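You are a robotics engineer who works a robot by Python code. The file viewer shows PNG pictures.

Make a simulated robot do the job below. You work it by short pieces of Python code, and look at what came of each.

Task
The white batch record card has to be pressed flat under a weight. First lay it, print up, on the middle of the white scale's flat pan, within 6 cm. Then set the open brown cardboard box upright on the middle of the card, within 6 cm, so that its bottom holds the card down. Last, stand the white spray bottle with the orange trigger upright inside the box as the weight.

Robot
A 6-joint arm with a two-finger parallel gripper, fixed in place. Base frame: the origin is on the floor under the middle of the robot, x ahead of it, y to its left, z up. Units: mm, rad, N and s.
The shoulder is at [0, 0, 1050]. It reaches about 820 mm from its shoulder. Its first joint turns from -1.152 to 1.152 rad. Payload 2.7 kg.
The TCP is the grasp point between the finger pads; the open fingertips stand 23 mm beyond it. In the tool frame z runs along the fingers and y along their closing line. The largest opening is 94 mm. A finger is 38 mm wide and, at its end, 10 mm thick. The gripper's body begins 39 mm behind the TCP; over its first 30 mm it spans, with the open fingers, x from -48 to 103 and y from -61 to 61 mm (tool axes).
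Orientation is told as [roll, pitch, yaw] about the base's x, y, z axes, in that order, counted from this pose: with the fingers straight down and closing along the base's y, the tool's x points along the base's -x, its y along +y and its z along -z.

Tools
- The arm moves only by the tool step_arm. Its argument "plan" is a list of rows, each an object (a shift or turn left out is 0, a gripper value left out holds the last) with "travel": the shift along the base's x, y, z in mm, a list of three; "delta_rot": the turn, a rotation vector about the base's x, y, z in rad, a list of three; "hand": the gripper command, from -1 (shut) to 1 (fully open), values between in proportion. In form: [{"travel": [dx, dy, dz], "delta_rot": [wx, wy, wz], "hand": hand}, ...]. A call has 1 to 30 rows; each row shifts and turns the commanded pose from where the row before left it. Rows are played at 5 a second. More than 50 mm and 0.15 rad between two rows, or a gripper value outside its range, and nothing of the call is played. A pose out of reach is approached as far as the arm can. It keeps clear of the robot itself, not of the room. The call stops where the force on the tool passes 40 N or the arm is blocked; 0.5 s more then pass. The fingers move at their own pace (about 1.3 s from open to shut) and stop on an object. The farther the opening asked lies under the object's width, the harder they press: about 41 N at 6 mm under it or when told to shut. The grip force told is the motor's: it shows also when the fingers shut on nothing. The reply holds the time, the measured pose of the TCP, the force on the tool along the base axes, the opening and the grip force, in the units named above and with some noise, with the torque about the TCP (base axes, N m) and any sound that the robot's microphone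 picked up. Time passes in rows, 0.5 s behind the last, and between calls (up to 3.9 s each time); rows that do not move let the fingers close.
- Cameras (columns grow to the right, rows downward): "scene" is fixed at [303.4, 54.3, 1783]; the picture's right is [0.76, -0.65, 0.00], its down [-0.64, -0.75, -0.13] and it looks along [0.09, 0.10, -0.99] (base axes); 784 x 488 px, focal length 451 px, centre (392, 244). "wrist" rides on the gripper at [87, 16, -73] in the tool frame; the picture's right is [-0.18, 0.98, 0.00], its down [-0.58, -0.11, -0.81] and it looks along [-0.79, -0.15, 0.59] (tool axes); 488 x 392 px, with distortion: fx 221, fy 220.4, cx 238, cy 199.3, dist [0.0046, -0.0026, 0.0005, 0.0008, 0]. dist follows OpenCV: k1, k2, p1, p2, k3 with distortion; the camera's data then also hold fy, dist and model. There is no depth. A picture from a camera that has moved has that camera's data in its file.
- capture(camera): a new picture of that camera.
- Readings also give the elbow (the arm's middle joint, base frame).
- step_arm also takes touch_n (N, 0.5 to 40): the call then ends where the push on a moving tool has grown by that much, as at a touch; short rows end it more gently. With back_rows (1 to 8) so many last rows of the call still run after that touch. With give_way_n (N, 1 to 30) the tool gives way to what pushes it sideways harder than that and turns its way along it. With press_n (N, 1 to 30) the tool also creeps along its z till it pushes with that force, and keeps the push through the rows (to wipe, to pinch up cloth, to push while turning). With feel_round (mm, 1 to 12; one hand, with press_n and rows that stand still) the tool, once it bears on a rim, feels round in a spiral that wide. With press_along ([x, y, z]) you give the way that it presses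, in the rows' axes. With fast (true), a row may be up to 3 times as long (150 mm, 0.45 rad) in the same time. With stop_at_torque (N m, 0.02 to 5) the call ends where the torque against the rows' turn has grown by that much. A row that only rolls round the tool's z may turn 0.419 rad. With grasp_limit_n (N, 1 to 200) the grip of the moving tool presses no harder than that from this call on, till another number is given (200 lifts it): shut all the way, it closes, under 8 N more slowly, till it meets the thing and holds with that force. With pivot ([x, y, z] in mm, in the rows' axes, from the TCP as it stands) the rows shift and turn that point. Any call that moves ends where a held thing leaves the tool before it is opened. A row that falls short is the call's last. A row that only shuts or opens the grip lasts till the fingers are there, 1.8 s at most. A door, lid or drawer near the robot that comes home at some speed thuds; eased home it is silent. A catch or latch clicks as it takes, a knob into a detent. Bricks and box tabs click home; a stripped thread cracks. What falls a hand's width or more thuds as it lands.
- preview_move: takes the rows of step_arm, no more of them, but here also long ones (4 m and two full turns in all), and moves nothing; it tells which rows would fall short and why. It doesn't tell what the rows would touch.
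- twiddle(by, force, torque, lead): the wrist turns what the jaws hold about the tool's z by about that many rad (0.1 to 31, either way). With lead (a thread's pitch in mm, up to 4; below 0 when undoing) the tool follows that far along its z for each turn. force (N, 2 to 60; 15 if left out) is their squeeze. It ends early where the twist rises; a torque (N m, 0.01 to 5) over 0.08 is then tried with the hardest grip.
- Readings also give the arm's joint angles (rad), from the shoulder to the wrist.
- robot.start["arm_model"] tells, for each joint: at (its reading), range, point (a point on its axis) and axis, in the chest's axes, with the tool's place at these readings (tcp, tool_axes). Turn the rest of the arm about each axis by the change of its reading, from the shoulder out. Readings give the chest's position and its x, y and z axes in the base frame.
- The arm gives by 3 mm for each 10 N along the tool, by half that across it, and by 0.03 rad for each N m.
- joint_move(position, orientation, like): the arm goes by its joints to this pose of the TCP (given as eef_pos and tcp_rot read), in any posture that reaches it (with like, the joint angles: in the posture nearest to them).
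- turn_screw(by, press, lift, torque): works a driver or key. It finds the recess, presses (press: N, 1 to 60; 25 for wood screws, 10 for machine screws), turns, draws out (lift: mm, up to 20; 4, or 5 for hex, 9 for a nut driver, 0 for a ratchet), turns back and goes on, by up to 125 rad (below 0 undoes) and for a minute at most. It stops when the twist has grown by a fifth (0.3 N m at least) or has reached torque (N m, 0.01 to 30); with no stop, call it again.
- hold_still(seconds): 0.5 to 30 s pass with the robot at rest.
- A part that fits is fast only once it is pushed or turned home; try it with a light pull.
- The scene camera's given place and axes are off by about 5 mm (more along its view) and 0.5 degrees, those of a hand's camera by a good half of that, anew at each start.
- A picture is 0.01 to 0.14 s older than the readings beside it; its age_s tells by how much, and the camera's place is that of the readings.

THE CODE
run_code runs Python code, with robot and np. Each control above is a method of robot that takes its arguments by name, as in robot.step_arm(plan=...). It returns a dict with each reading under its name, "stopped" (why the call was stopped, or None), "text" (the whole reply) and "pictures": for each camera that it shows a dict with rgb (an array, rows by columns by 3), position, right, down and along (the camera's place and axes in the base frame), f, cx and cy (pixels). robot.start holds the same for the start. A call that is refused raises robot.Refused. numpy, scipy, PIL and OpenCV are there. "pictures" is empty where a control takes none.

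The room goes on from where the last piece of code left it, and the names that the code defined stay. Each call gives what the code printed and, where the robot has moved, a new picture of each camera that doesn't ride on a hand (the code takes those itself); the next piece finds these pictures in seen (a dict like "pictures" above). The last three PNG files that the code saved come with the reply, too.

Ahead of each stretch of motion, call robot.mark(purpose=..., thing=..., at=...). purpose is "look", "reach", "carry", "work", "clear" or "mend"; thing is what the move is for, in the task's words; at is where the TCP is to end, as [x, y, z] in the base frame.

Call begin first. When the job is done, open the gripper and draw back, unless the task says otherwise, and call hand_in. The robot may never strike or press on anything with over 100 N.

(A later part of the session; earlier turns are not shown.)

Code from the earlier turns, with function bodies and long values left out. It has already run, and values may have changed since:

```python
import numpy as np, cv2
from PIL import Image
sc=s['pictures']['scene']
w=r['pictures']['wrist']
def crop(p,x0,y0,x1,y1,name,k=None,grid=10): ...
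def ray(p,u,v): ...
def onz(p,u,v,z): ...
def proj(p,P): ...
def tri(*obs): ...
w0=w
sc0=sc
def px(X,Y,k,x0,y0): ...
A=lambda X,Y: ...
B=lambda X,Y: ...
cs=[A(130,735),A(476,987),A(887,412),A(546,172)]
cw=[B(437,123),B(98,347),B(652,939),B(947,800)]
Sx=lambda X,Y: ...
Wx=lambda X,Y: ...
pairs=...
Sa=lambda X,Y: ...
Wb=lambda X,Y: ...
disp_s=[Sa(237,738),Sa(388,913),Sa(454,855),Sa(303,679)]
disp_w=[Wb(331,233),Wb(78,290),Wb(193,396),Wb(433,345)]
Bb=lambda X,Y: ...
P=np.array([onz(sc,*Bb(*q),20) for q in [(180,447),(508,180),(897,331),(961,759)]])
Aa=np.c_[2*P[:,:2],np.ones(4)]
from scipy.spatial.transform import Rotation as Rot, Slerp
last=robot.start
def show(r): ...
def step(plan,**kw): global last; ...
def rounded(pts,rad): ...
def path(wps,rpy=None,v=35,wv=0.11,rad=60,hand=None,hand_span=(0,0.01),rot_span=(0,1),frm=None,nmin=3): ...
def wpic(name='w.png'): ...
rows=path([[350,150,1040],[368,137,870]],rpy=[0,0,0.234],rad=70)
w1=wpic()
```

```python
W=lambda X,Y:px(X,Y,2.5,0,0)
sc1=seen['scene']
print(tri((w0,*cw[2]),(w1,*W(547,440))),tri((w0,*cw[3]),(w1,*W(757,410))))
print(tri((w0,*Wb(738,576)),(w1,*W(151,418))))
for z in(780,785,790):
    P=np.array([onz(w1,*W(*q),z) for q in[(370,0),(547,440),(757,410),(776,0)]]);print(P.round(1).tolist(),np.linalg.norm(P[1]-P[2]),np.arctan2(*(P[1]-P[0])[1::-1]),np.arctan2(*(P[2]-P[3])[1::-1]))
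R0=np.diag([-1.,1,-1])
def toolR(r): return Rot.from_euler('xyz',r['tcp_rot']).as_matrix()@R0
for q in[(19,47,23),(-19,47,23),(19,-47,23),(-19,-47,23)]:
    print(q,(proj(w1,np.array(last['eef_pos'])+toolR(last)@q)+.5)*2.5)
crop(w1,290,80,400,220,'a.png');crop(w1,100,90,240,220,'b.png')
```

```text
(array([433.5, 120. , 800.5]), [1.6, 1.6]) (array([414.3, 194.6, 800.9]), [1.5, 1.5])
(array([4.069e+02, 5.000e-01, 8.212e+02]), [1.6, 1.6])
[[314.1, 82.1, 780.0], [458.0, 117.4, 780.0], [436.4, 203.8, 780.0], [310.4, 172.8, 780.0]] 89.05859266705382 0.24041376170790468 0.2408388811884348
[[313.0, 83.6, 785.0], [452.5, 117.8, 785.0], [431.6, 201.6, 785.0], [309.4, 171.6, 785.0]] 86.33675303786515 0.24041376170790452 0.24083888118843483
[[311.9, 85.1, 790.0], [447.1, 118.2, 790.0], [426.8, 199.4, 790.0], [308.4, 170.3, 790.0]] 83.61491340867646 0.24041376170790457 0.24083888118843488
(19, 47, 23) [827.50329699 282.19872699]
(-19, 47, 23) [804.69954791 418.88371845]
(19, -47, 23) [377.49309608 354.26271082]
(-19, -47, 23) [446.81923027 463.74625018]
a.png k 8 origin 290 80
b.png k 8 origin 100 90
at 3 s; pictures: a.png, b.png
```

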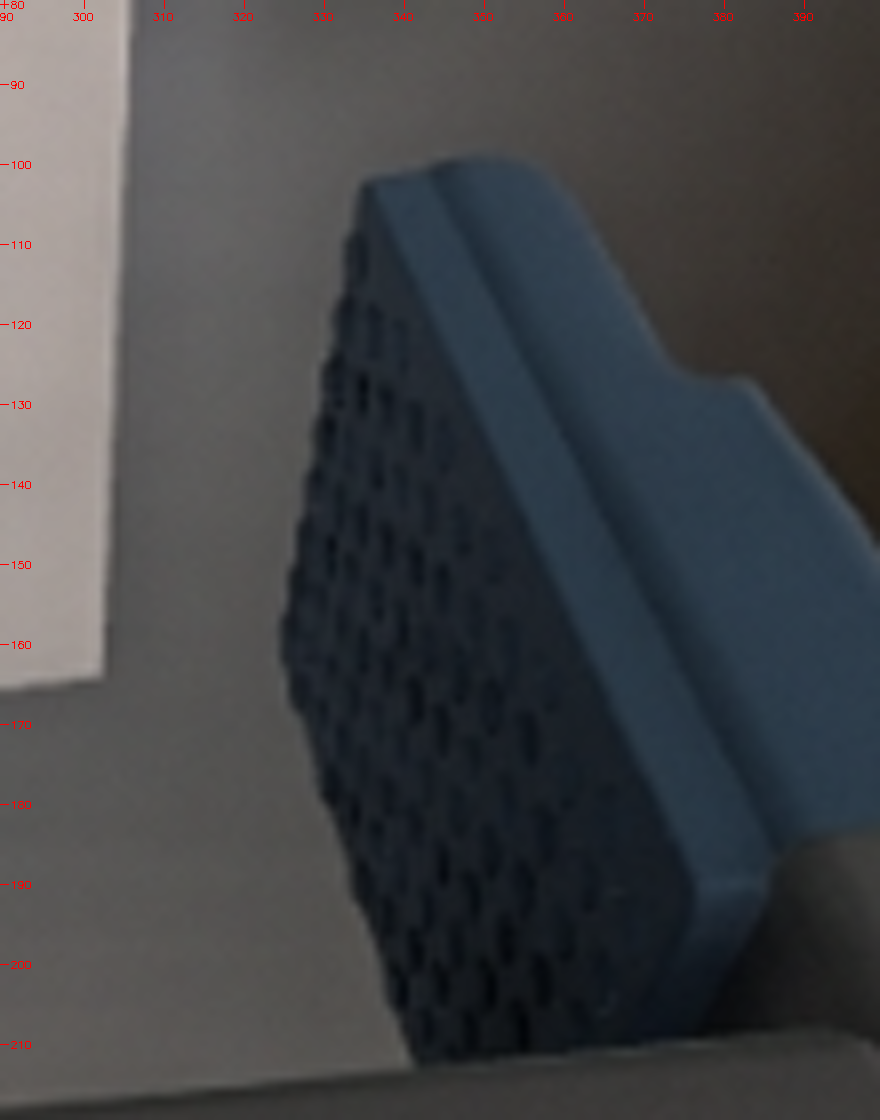

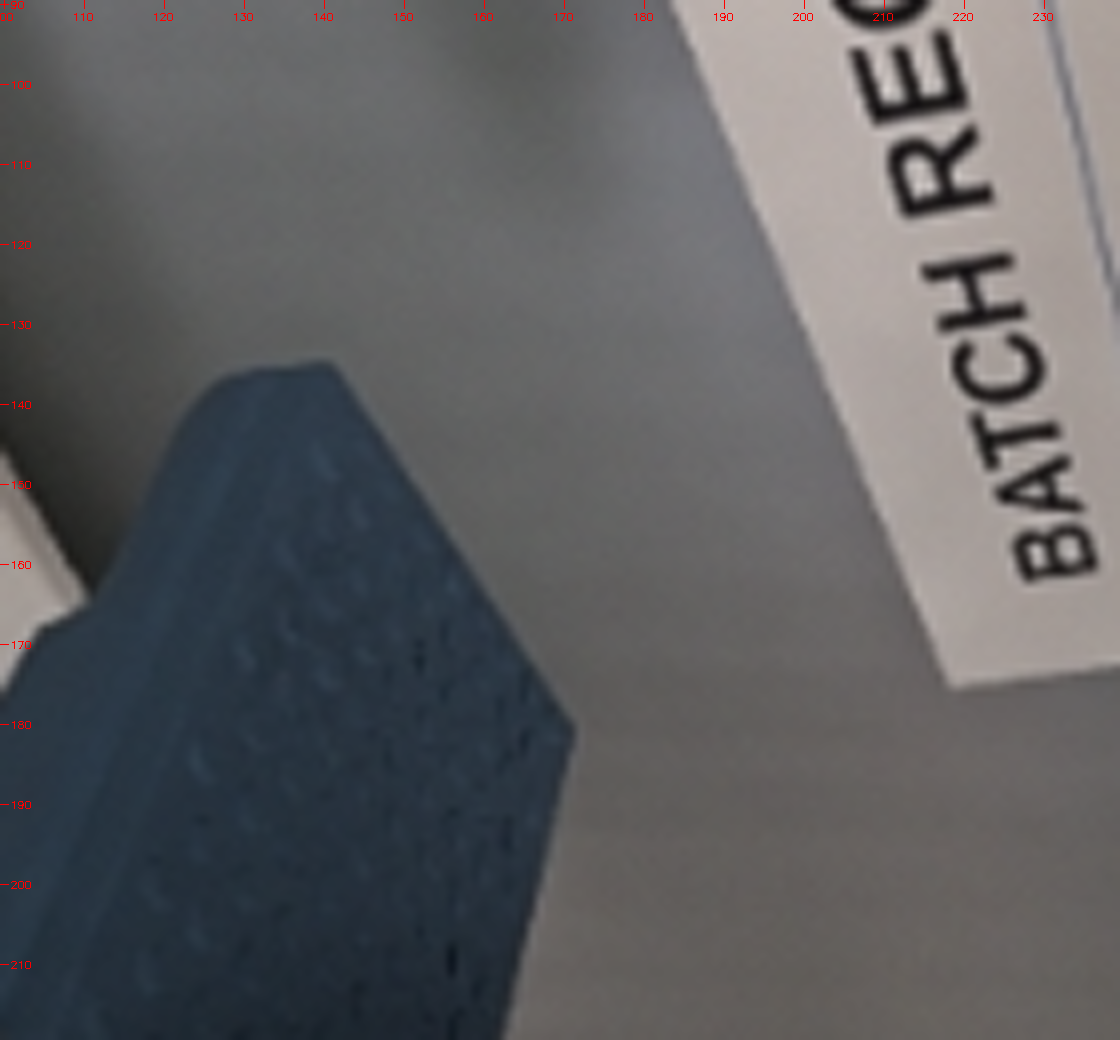

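```python
robot.mark(purpose='reach',thing='white batch record card',at=[367,141,822])
step(path([[367,141,832]],rpy=[0,0,0.24],v=20))
step([{'travel':[0,0,-1.5]}]*14,touch_n=2)
w2=wpic()
```

```text
{'stopped': None, 'time': 4.5, 'eef_pos': [368.5, 142.9, 833.0], 'tcp_rot': [-0.006, 0.0, 0.248], 'ft_force': [0.5, -0.3, -0.4], 'ft_torque': [0.01, 0.01, 0.04], 'opening': 93.6, 'finger_force': 0.1, 'joint angles': [-0.494, 0.686, 0.0, 2.002, -0.016, 0.454, 0.264]}
  > joints allow a turn about the tool's z of: [2.618, -3.142]
{'stopped': "stopped in row 8: the force on the tool changed by as much as was asked; the commanded pose now lies on the row's line, as far along as the tool got", 'time': 6.8, 'eef_pos': [367.5, 142.5, 823.0], 'tcp_rot': [-0.003, 0.0, 0.245], 'ft_force': [-0.2, 1.1, -0.3], 'ft_torque': [-0.01, 0.03, 0.0], 'opening': 93.6, 'finger_force': 0.0, 'joint angles': [-0.494, 0.714, 0.0, 1.995, -0.014, 0.433, 0.262]}
  > joints allow a turn about the tool's z of: [2.793, -3.142]
  > stopped in row 8: the force on the tool changed by as much as was asked; the commanded pose now lies on the row's line, as far along as the tool got
at 7 s; pictures: scene, w.png
```

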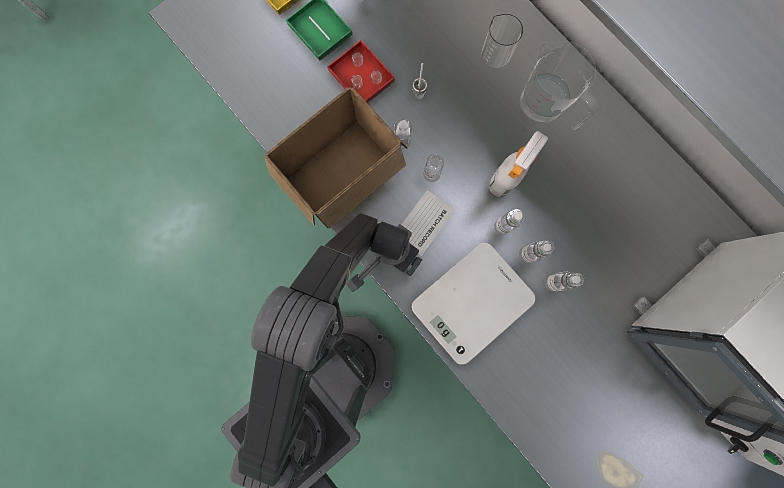

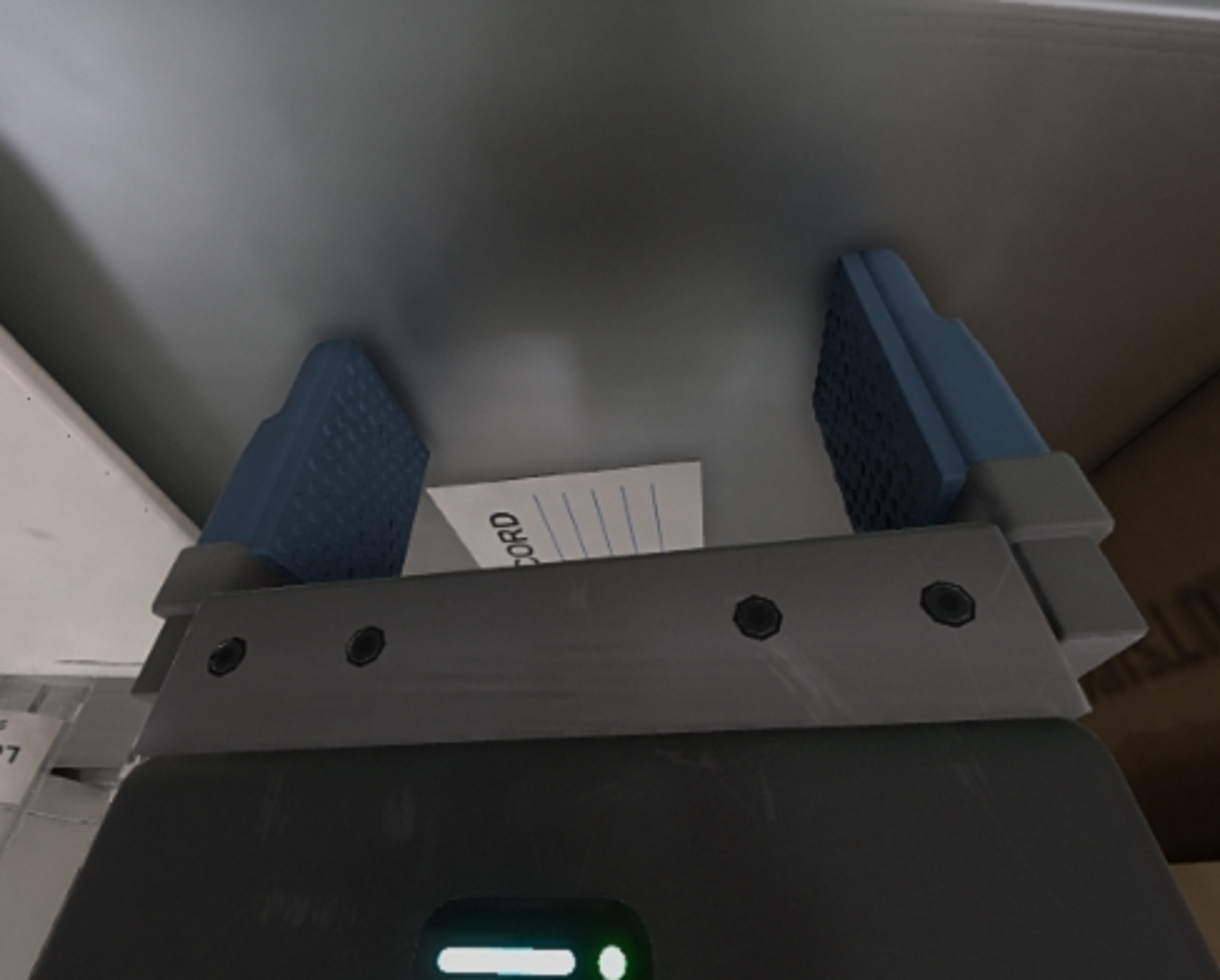

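```python
sc2=robot.capture(camera='scene')['pictures']['scene']
w3=wpic()
for q in[(427,488),(481,568),(701,461),(703,548)]: print(onz(w2,*W(*q),800).round(1))
crop(sc2,385,140,535,290,'a.png')
d=np.abs(sc2['rgb'].astype(int)-sc0['rgb']).max(2)
Image.fromarray(np.clip(d*4,0,255).astype('uint8')).resize((1176,732)).save('d.png')
```

```text
[409.7  95.  800. ]
[456.7 105.5 800. ]
[392.4 171.5 800. ]
[437.4 181.9 800. ]
a.png k 8 origin 385 140
at 7 s; pictures: w.png, a.png, d.png
```

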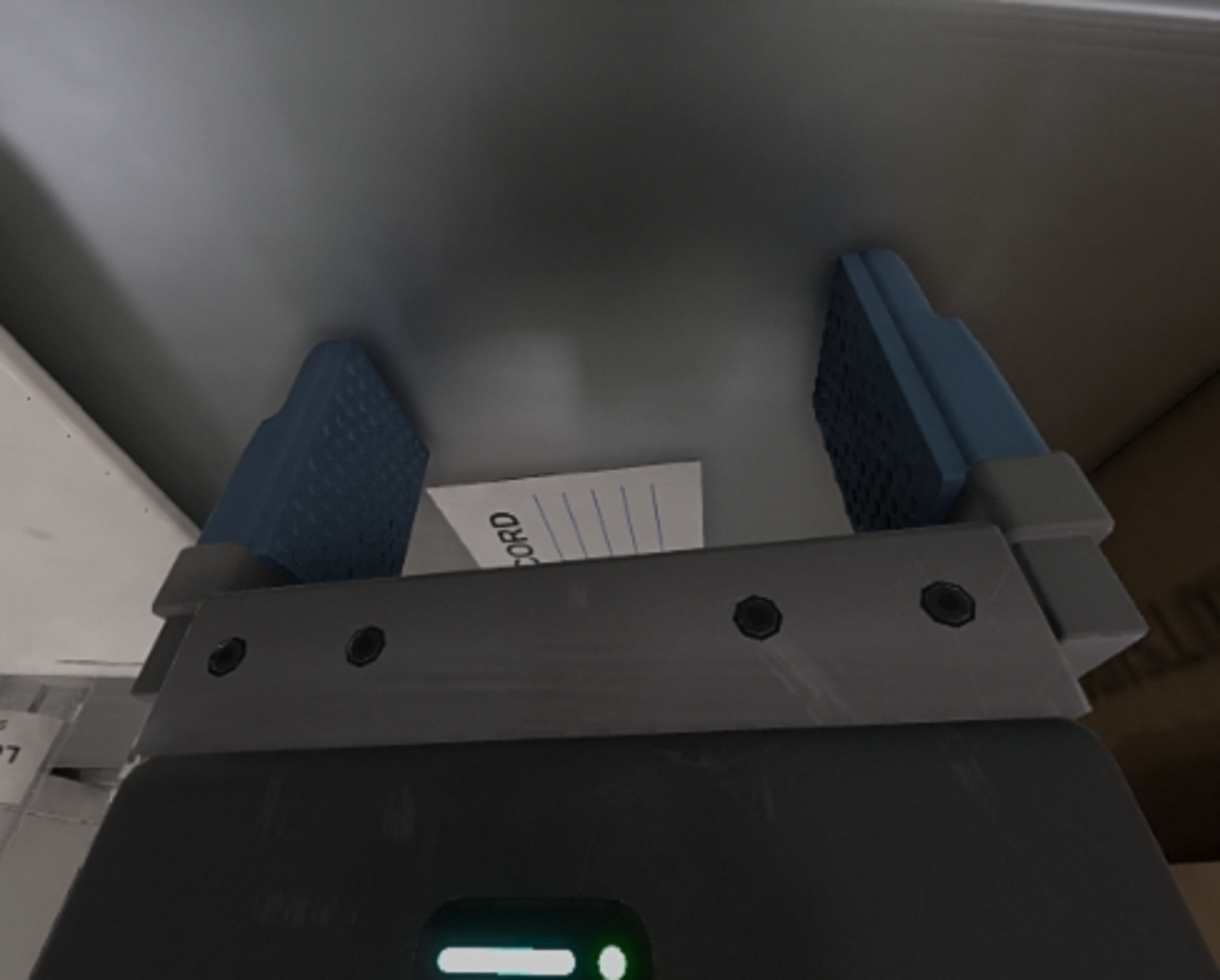

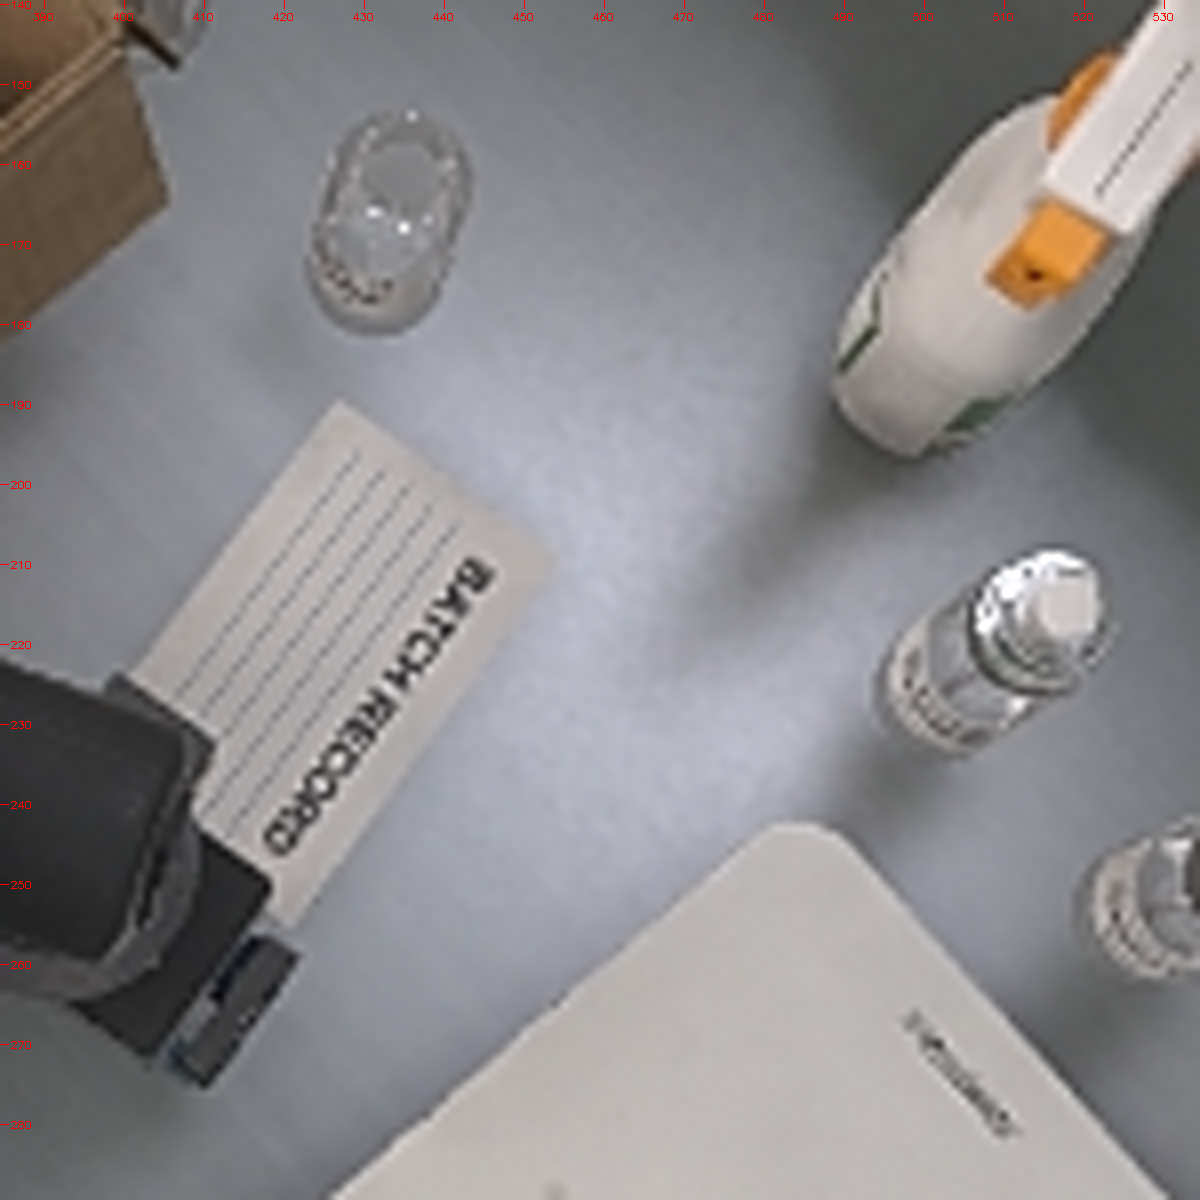

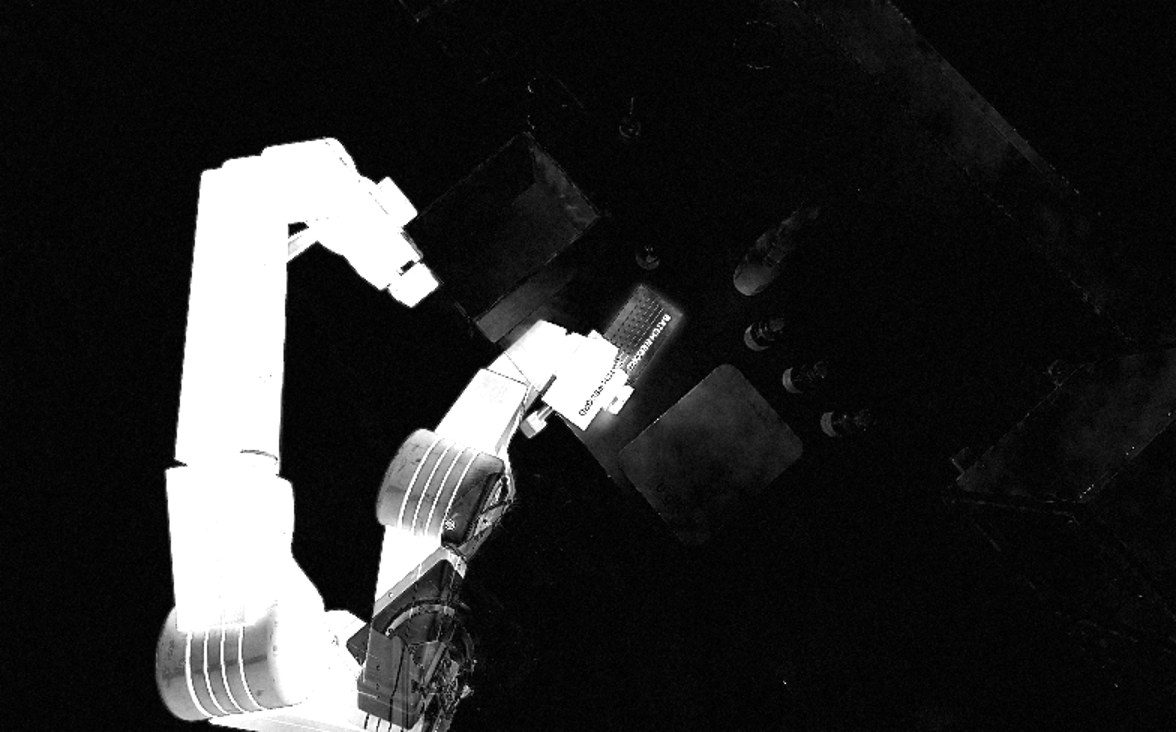

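```python
from scipy.optimize import least_squares
Sc=lambda X,Y:px(X,Y,8,385,140)
def corr(p,x):
    q=dict(p); M=np.array([p['right'],p['down'],p['along']]).T
    d=x[6:12] if 'dist' in p else x[0:6]
    q['position']=np.array(p['position'])+M@d[:3]
    M=M@Rot.from_rotvec(d[3:]).as_matrix()
    q['right'],q['down'],q['along']=M.T
    return q
pts=[]
for i in range(4):
    o=[(sc0,cs[i]),(w0,cw[i])]
    if i==2:o.append((w1,px(948,689,8,100,90)))
    if i==3:o.append((w1,px(104,678,8,290,80)))
    pts.append((o,800.4))
pts.append(([(w2,W(427,488)),(sc2,Sc(289,929))],800.4))
for a,b in zip(disp_s,disp_w): pts.append(([(sc0,a),(w0,b)],None))
pts.append(([(sc0,Sa(435,472)),(w0,Wb(738,576)),(w1,W(151,418)),(w2,W(37,534))],None))
for k,(a,b) in pairs.items(): pts.append(([(sc0,a),(w0,b)],None))
def bundle(pts,verbose=True):
    X0=np.array([tri(*[(p,*uv) for p,uv in o])[0] for o,z in pts])
    def res(x):
        r=list(x[:12]/np.array([5,5,10,.009,.009,.009,3,3,6,.005,.005,.005]))
        for (o,z),X in zip(pts,x[12:].reshape(-1,3)):
            for p,uv in o: r+=list((proj(corr(p,x),X)-uv)/0.6)
            if z: r.append((X[2]-z)/0.5)
        return np.array(r)
    sol=least_squares(res,np.r_[np.zeros(12),X0.ravel()],x_scale=np.r_[[1,1,1,.002,.002,.002]*2,np.ones(X0.size)])
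    if verbose: print(sol.x[:12].round(4),np.sqrt((sol.fun**2).mean()),np.abs(sol.fun).max());print(sol.x[12:].reshape(-1,3).round(1))
    return sol.x[:12]
np.set_printoptions(suppress=True)
cal=bundle(pts)
K=lambda p:corr(p,cal)
for q in[(427,488),(481,568),(701,461),(703,548)]: print(onz(K(w2),*W(*q),800.4).round(1))
for q in[(289,929),(558,559),(338,398)]: print(onz(K(sc2),*Sc(*q),800.4).round(1))
print('vial',onz(K(sc2),*Sc(375,268),800).round(0),tri((K(sc2),*Sc(405,170)),(K(w0),*px(645,385,12,150,160))))
for q in[(19,47,23),(-19,47,23),(19,-47,23),(-19,-47,23)]:
    print(q,(proj(K(w2),np.array(last['eef_pos'])+toolR(last)@q)+.5)*2.5)
crop(w2,240,170,295,200,'a.png')
```

```text
[-1.6718  2.1167  6.2608 -0.0005 -0.0074 -0.0016  1.4264 -0.3308  4.824
 -0.0081 -0.0015 -0.0022] 0.4547688093339855 1.9635922942694726
[[295.9 165.4 800.4]
 [314.7  90.5 800.4]
 [438.7 120.4 800.4]
 [420.1 195.2 800.5]
 [410.7  97.5 800.5]
 [330.8 -20.9 815.8]
 [331.  -80.3 816.8]
 [354.5 -80.1 817.1]
 [354.  -20.4 817.3]
 [415.9  -3.  816.7]
 [296.2 279.1 957.5]
 [501.6 279.8 953.5]
 [499.7 423.7 954.1]
 [498.3 421.7 803.9]]
[410.9  97.5 800.4]
[457.4 107.6 800.4]
[393.7 172.  800.4]
[438.  182.2 800.4]
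[410.2  96.9 800.4]
[533.7 126.4 800.4]
[517.4 200.1 800.4]
vial [550. 222. 800.] (array([548.5, 220.5, 896.6]), [1.5, 1.5])
(19, 47, 23) [829.31123387 265.99959985]
(-19, 47, 23) [804.65746185 411.80989733]
(19, -47, 23) [356.04846688 341.57413692]
(-19, -47, 23) [432.67797911 457.11251079]
a.png k 21 origin 240 170
at 7 s; pictures: a.png
```

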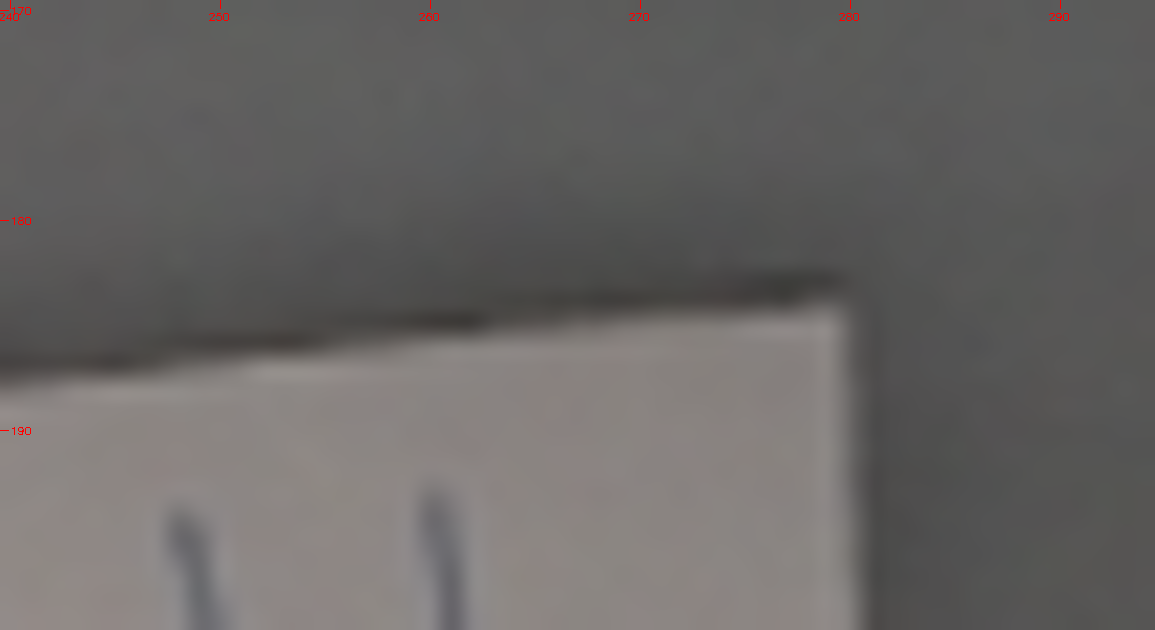

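```python
robot.mark(purpose='reach',thing='white batch record card',at=[463,149,823])
step(path([[375,143,840],[455,148,840],[463,148.7,827]],rpy=[-0.001,0,0.226],v=22,rad=20))
w4=wpic()
```

```text
{'stopped': None, 'time': 8.8, 'eef_pos': [465.8, 149.9, 827.7], 'tcp_rot': [-0.002, -0.004, 0.229], 'ft_force': [0.5, 0.1, 0.3], 'ft_torque': [0.0, -0.01, 0.01], 'opening': 93.6, 'finger_force': 0.0, 'joint angles': [-0.412, 0.876, 0.0, 1.6, -0.003, 0.661, 0.185]}
  > joints allow a turn about the tool's z of: [2.793, -3.142]
at 9 s; pictures: scene, w.png
```

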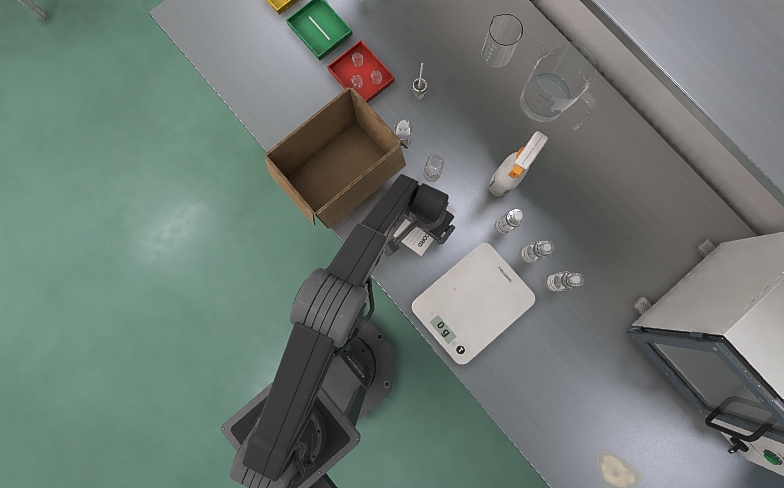

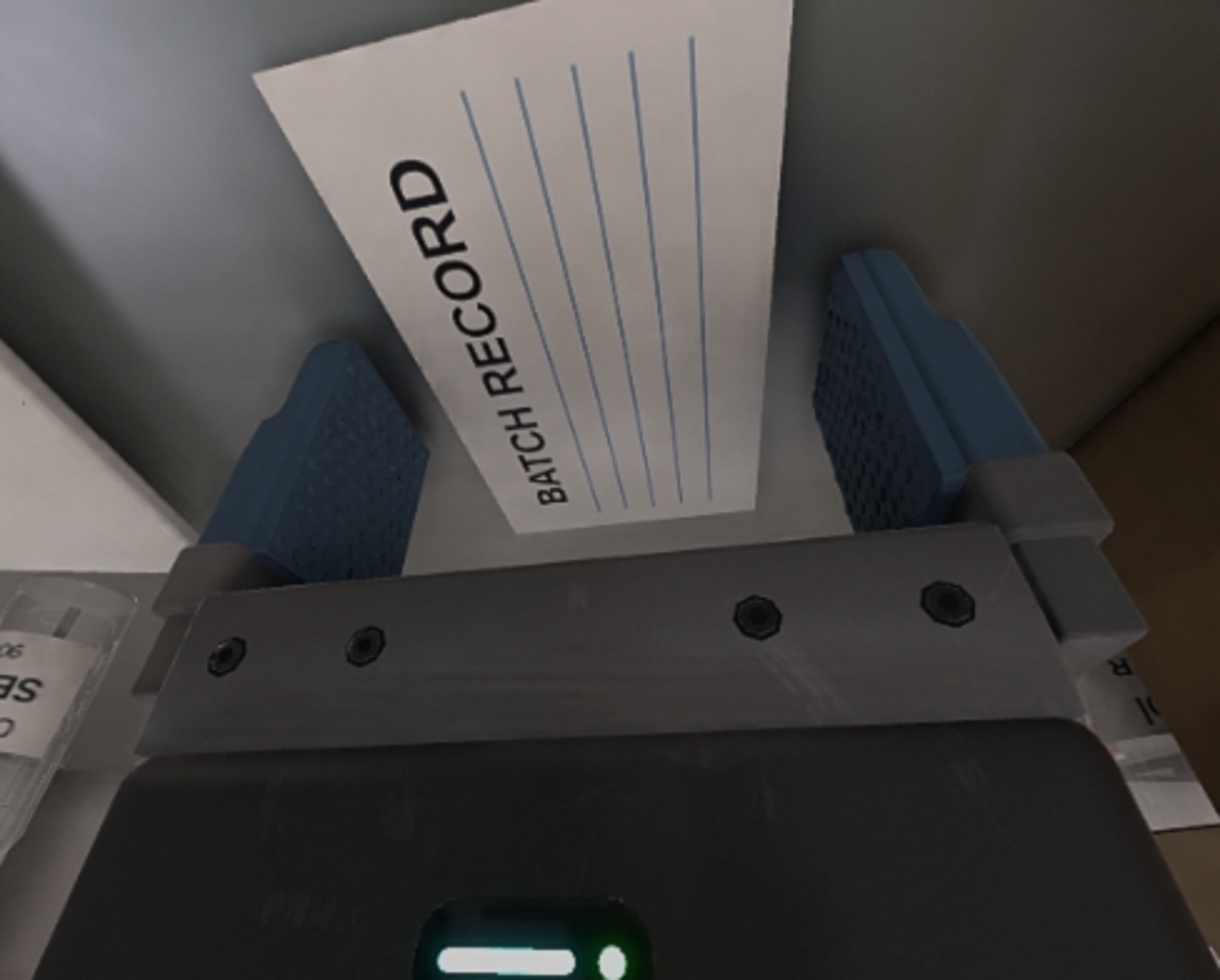

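```python
H=lambda mm:float(mm/47-1)
step([{'travel':[-0.5,0,-2.0],'hand':H(85)},{'travel':[-0.3,0,-1.5]},{'travel':[0,0,-1.0]},{'travel':[0,0,-0.7]},{'travel':[0,0,-0.5]},{},{}],grasp_limit_n=8)
w5=wpic()
```

```text
{'stopped': None, 'time': 10.3, 'eef_pos': [462.8, 148.3, 823.2], 'tcp_rot': [0.0, -0.004, 0.229], 'ft_force': [0.3, -0.1, 3.0], 'ft_torque': [0.04, 0.01, 0.01], 'opening': 85.2, 'finger_force': 0.0, 'joint angles': [-0.412, 0.883, 0.0, 1.604, -0.002, 0.651, 0.183]}
  > mean force: [0.02, -0.24, 1.88]
  > joints allow a turn about the tool's z of: [2.793, -3.142]
at 10 s; pictures: scene, w.png
```

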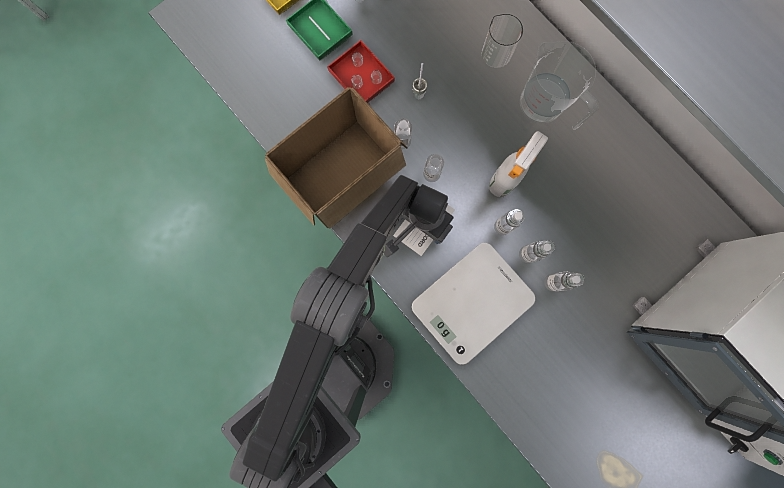

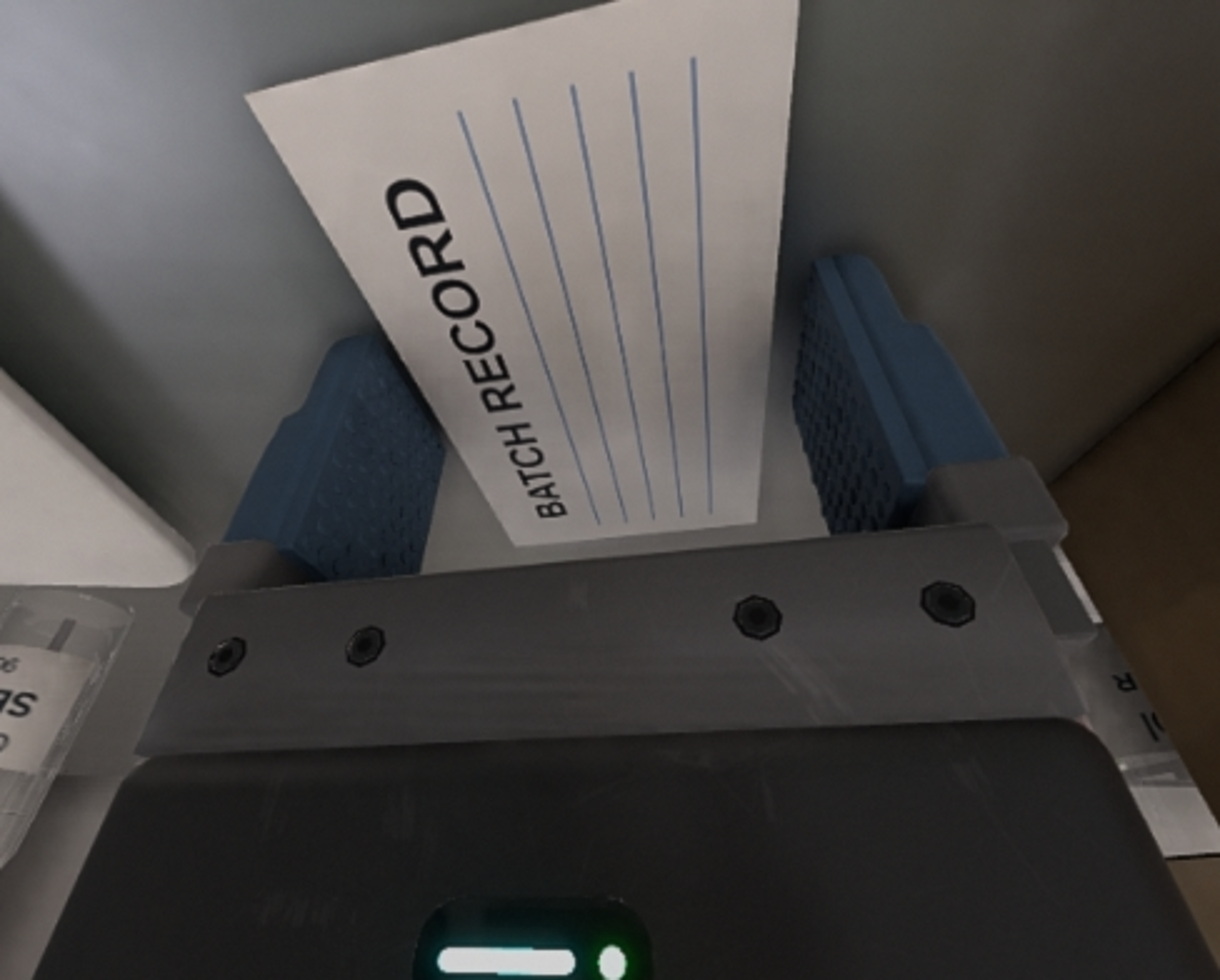

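```python
step([{'hand':H(68)},{},{},{}],grasp_limit_n=5)
w6=wpic()
```

```text
{'stopped': None, 'time': 12.1, 'eef_pos': [462.4, 147.9, 823.2], 'tcp_rot': [0.0, -0.003, 0.231], 'ft_force': [-0.9, 0.8, 3.1], 'ft_torque': [-0.03, 0.01, 0.02], 'opening': 75.8, 'finger_force': 4.0, 'joint angles': [-0.41, 0.883, 0.0, 1.604, 0.0, 0.653, 0.182]}
  > mean force: [0.21, 0.52, 3.05]
  > joints allow a turn about the tool's z of: [2.793, -3.142]
at 12 s; pictures: scene, w.png
```

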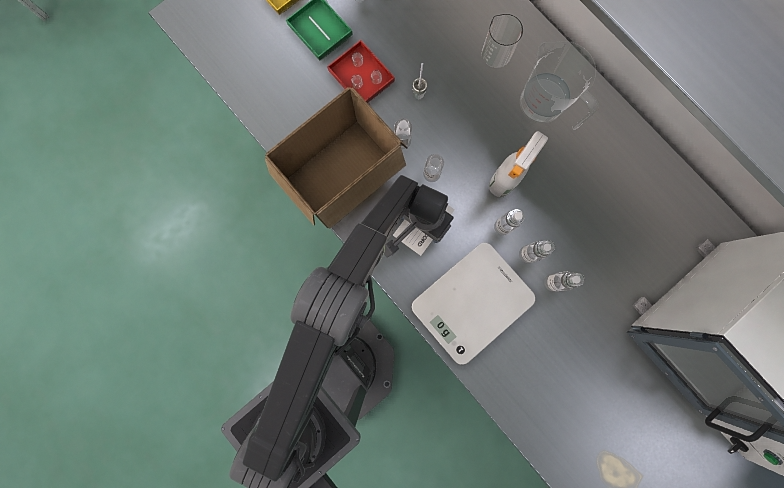

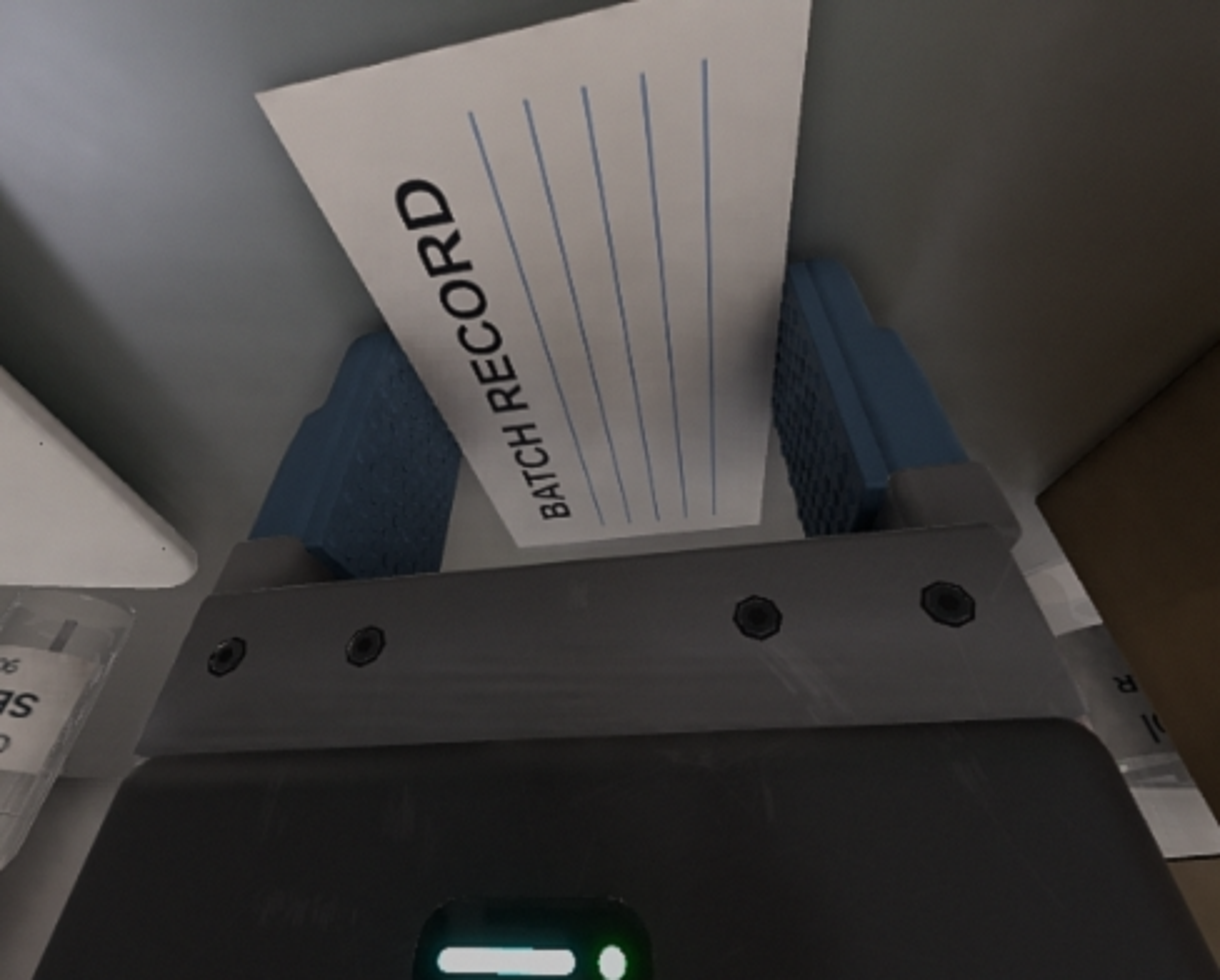

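```python
for q in [(75,605),(490,1098),(1105,550),(683,80),(485,960)]: print(onz(K(sc0),*Sa(*q),817).round(0))
robot.mark(purpose='carry',thing='white batch record card',at=[440,-51,840])
step(path([[460,146,862]],v=14))
w7=wpic()
```

```text
[321.  33. 817.]
[ 320. -133.  817.]
[ 537. -132.  817.]
[536.  33. 817.]
[ 342. -106.  817.]
{'stopped': None, 'time': 13.6, 'eef_pos': [459.6, 145.7, 861.2], 'tcp_rot': [0.0, -0.004, 0.231], 'ft_force': [-0.2, -0.8, -0.1], 'ft_torque': [0.02, 0.05, -0.02], 'opening': 75.8, 'finger_force': 4.1, 'joint angles': [-0.408, 0.791, 0.0, 1.632, -0.002, 0.716, 0.18]}
  > joints allow a turn about the tool's z of: [2.793, -3.142]
at 14 s; pictures: scene, w.png
```

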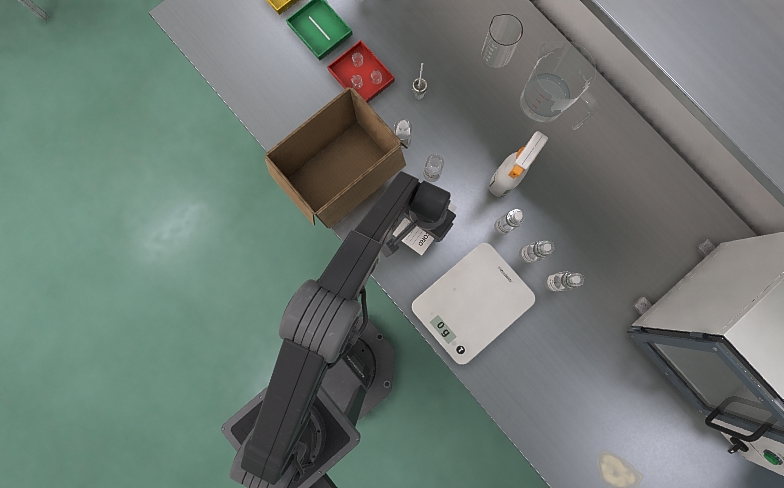

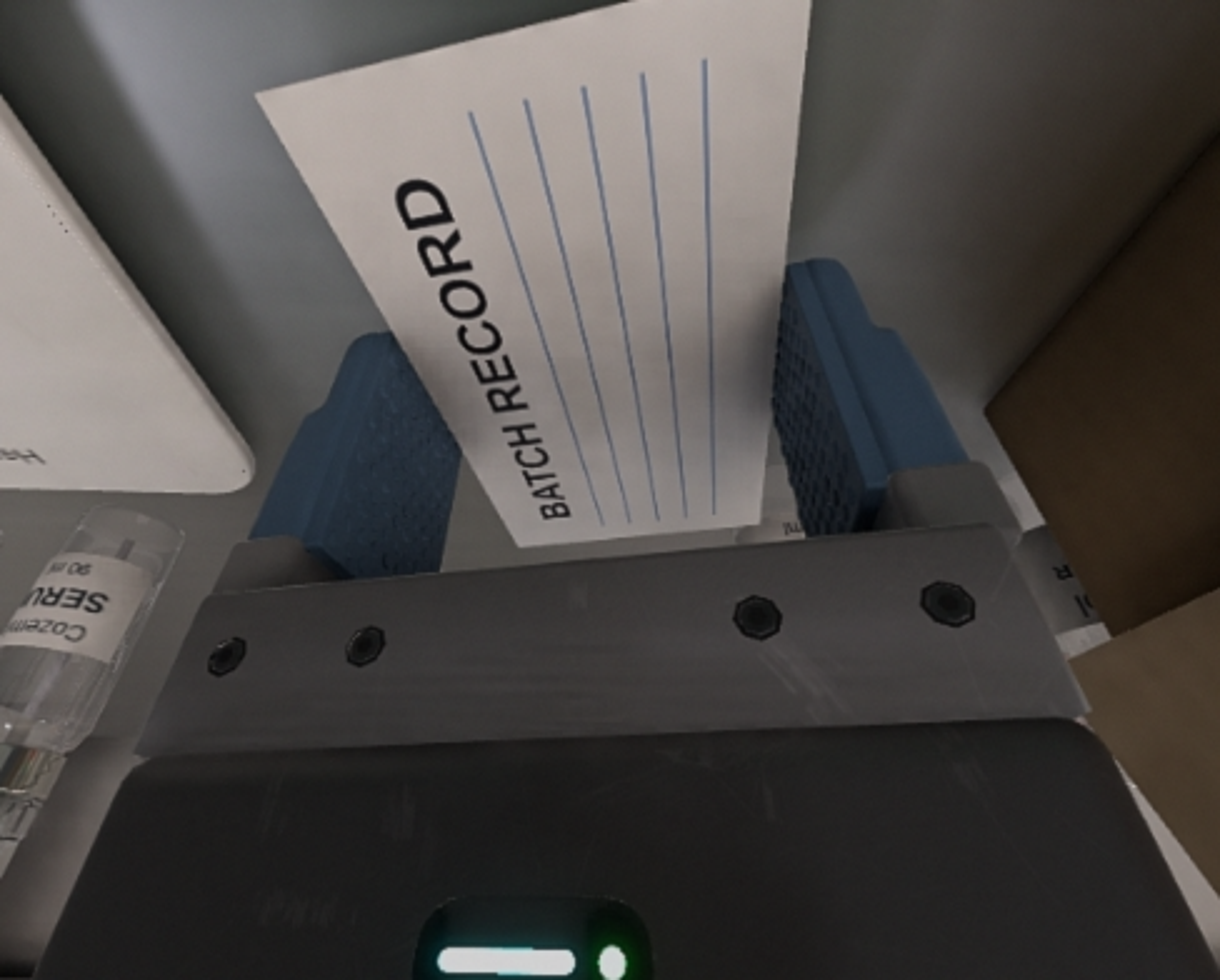

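```python
step(path([[448,70,868],[438,-48,866],[437,-50,848]],rpy=[0,0,0.003],v=26,rad=25))
if last['stopped'] is None and last['opening']>74:
    step([{'travel':[0,0,-1.5]}]*9,touch_n=2)
w8=wpic()
```

```text
{'stopped': None, 'time': 16.4, 'eef_pos': [438.1, -48.9, 847.7], 'tcp_rot': [-0.002, -0.003, -0.001], 'ft_force': [-0.3, -1.2, -0.2], 'ft_torque': [0.02, -0.03, 0.02], 'opening': 75.8, 'finger_force': 4.1, 'joint angles': [0.0, 0.731, 0.0, 1.815, -0.003, 0.592, 0.002]}
  > joints allow a turn about the tool's z of: [2.967, -2.967]
{'stopped': "stopped in row 6: the force on the tool changed by as much as was asked; the commanded pose now lies on the row's line, as far along as the tool got", 'time': 18.1, 'eef_pos': [438.1, -49.9, 842.2], 'tcp_rot': [-0.002, -0.001, 0.001], 'ft_force': [0.8, 0.5, 0.4], 'ft_torque': [0.02, 0.0, 0.03], 'opening': 75.8, 'finger_force': 3.7, 'joint angles': [0.0, 0.749, 0.0, 1.813, -0.003, 0.578, 0.002]}
  > joints allow a turn about the tool's z of: [2.967, -2.967]
  > stopped in row 6: the force on the tool changed by as much as was asked; the commanded pose now lies on the row's line, as far along as the tool got
at 18 s; pictures: scene, w.png
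```

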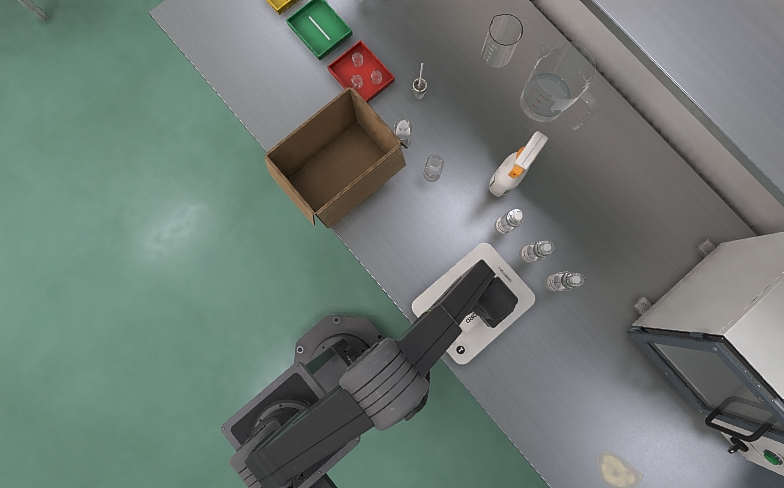

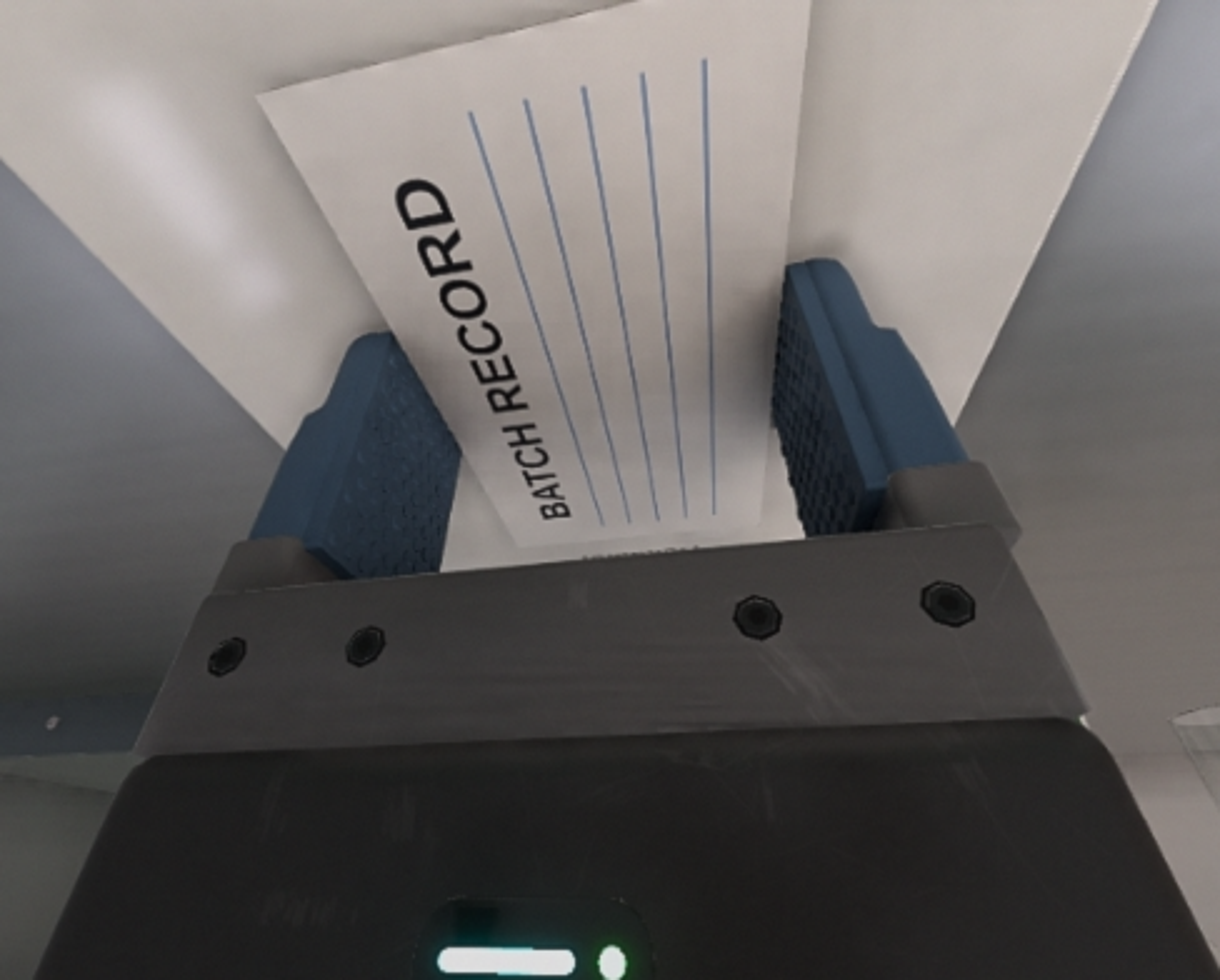

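```python
sc3=seen['scene']
crop(sc3,255,75,420,240,'c.png')
print('right flap near tip',tri((K(sc0),*Sx(520,1073)),(K(w0),*Wx(63,305))))
print('near flap right tip',tri((K(sc0),*Sx(412,1050)),(K(w0),*Wx(122,195))))
Sb=lambda X,Y:px(X,Y,6,470,115)
for q in[(200,665),(355,832),(510,1005)]: print('pump base',onz(K(sc0),*Sb(*q),803).round(0))
print('serum base near edge',onz(K(w7),*W(130,507),800).round(0))
print('spray base near',onz(K(sc0),*Sb(140,475),803).round(0))
for q in[(420,962),(1008,478),(664,102)]: print(onz(K(sc0),*Sx(*q),955).round(1))
for q in[(104,428),(341,985),(756,938),(818,288)]: print(onz(K(w0),*Wx(*q),955).round(1))
```

```text
c.png k 7 origin 255 75
right flap near tip (array([297.2, 254.9, 885.9]), [0.1, 0.1])
near flap right tip (array([277.6, 279.5, 887.8]), [0.5, 0.5])
pump base [590.  31. 803.]
pump base [592. -51. 803.]
pump base [ 592. -133.  803.]
serum base near edge [572. -43. 800.]
spray base near [621.  97. 803.]
[296.3 279.8 955. ]
[501.6 279.9 955. ]
[499.5 423.2 955. ]
[297.3 278.1 955. ]
[499.  279.9 955. ]
[498.5 423.5 955. ]
[297.5 423.5 955. ]
at 18 s; pictures: c.png
```

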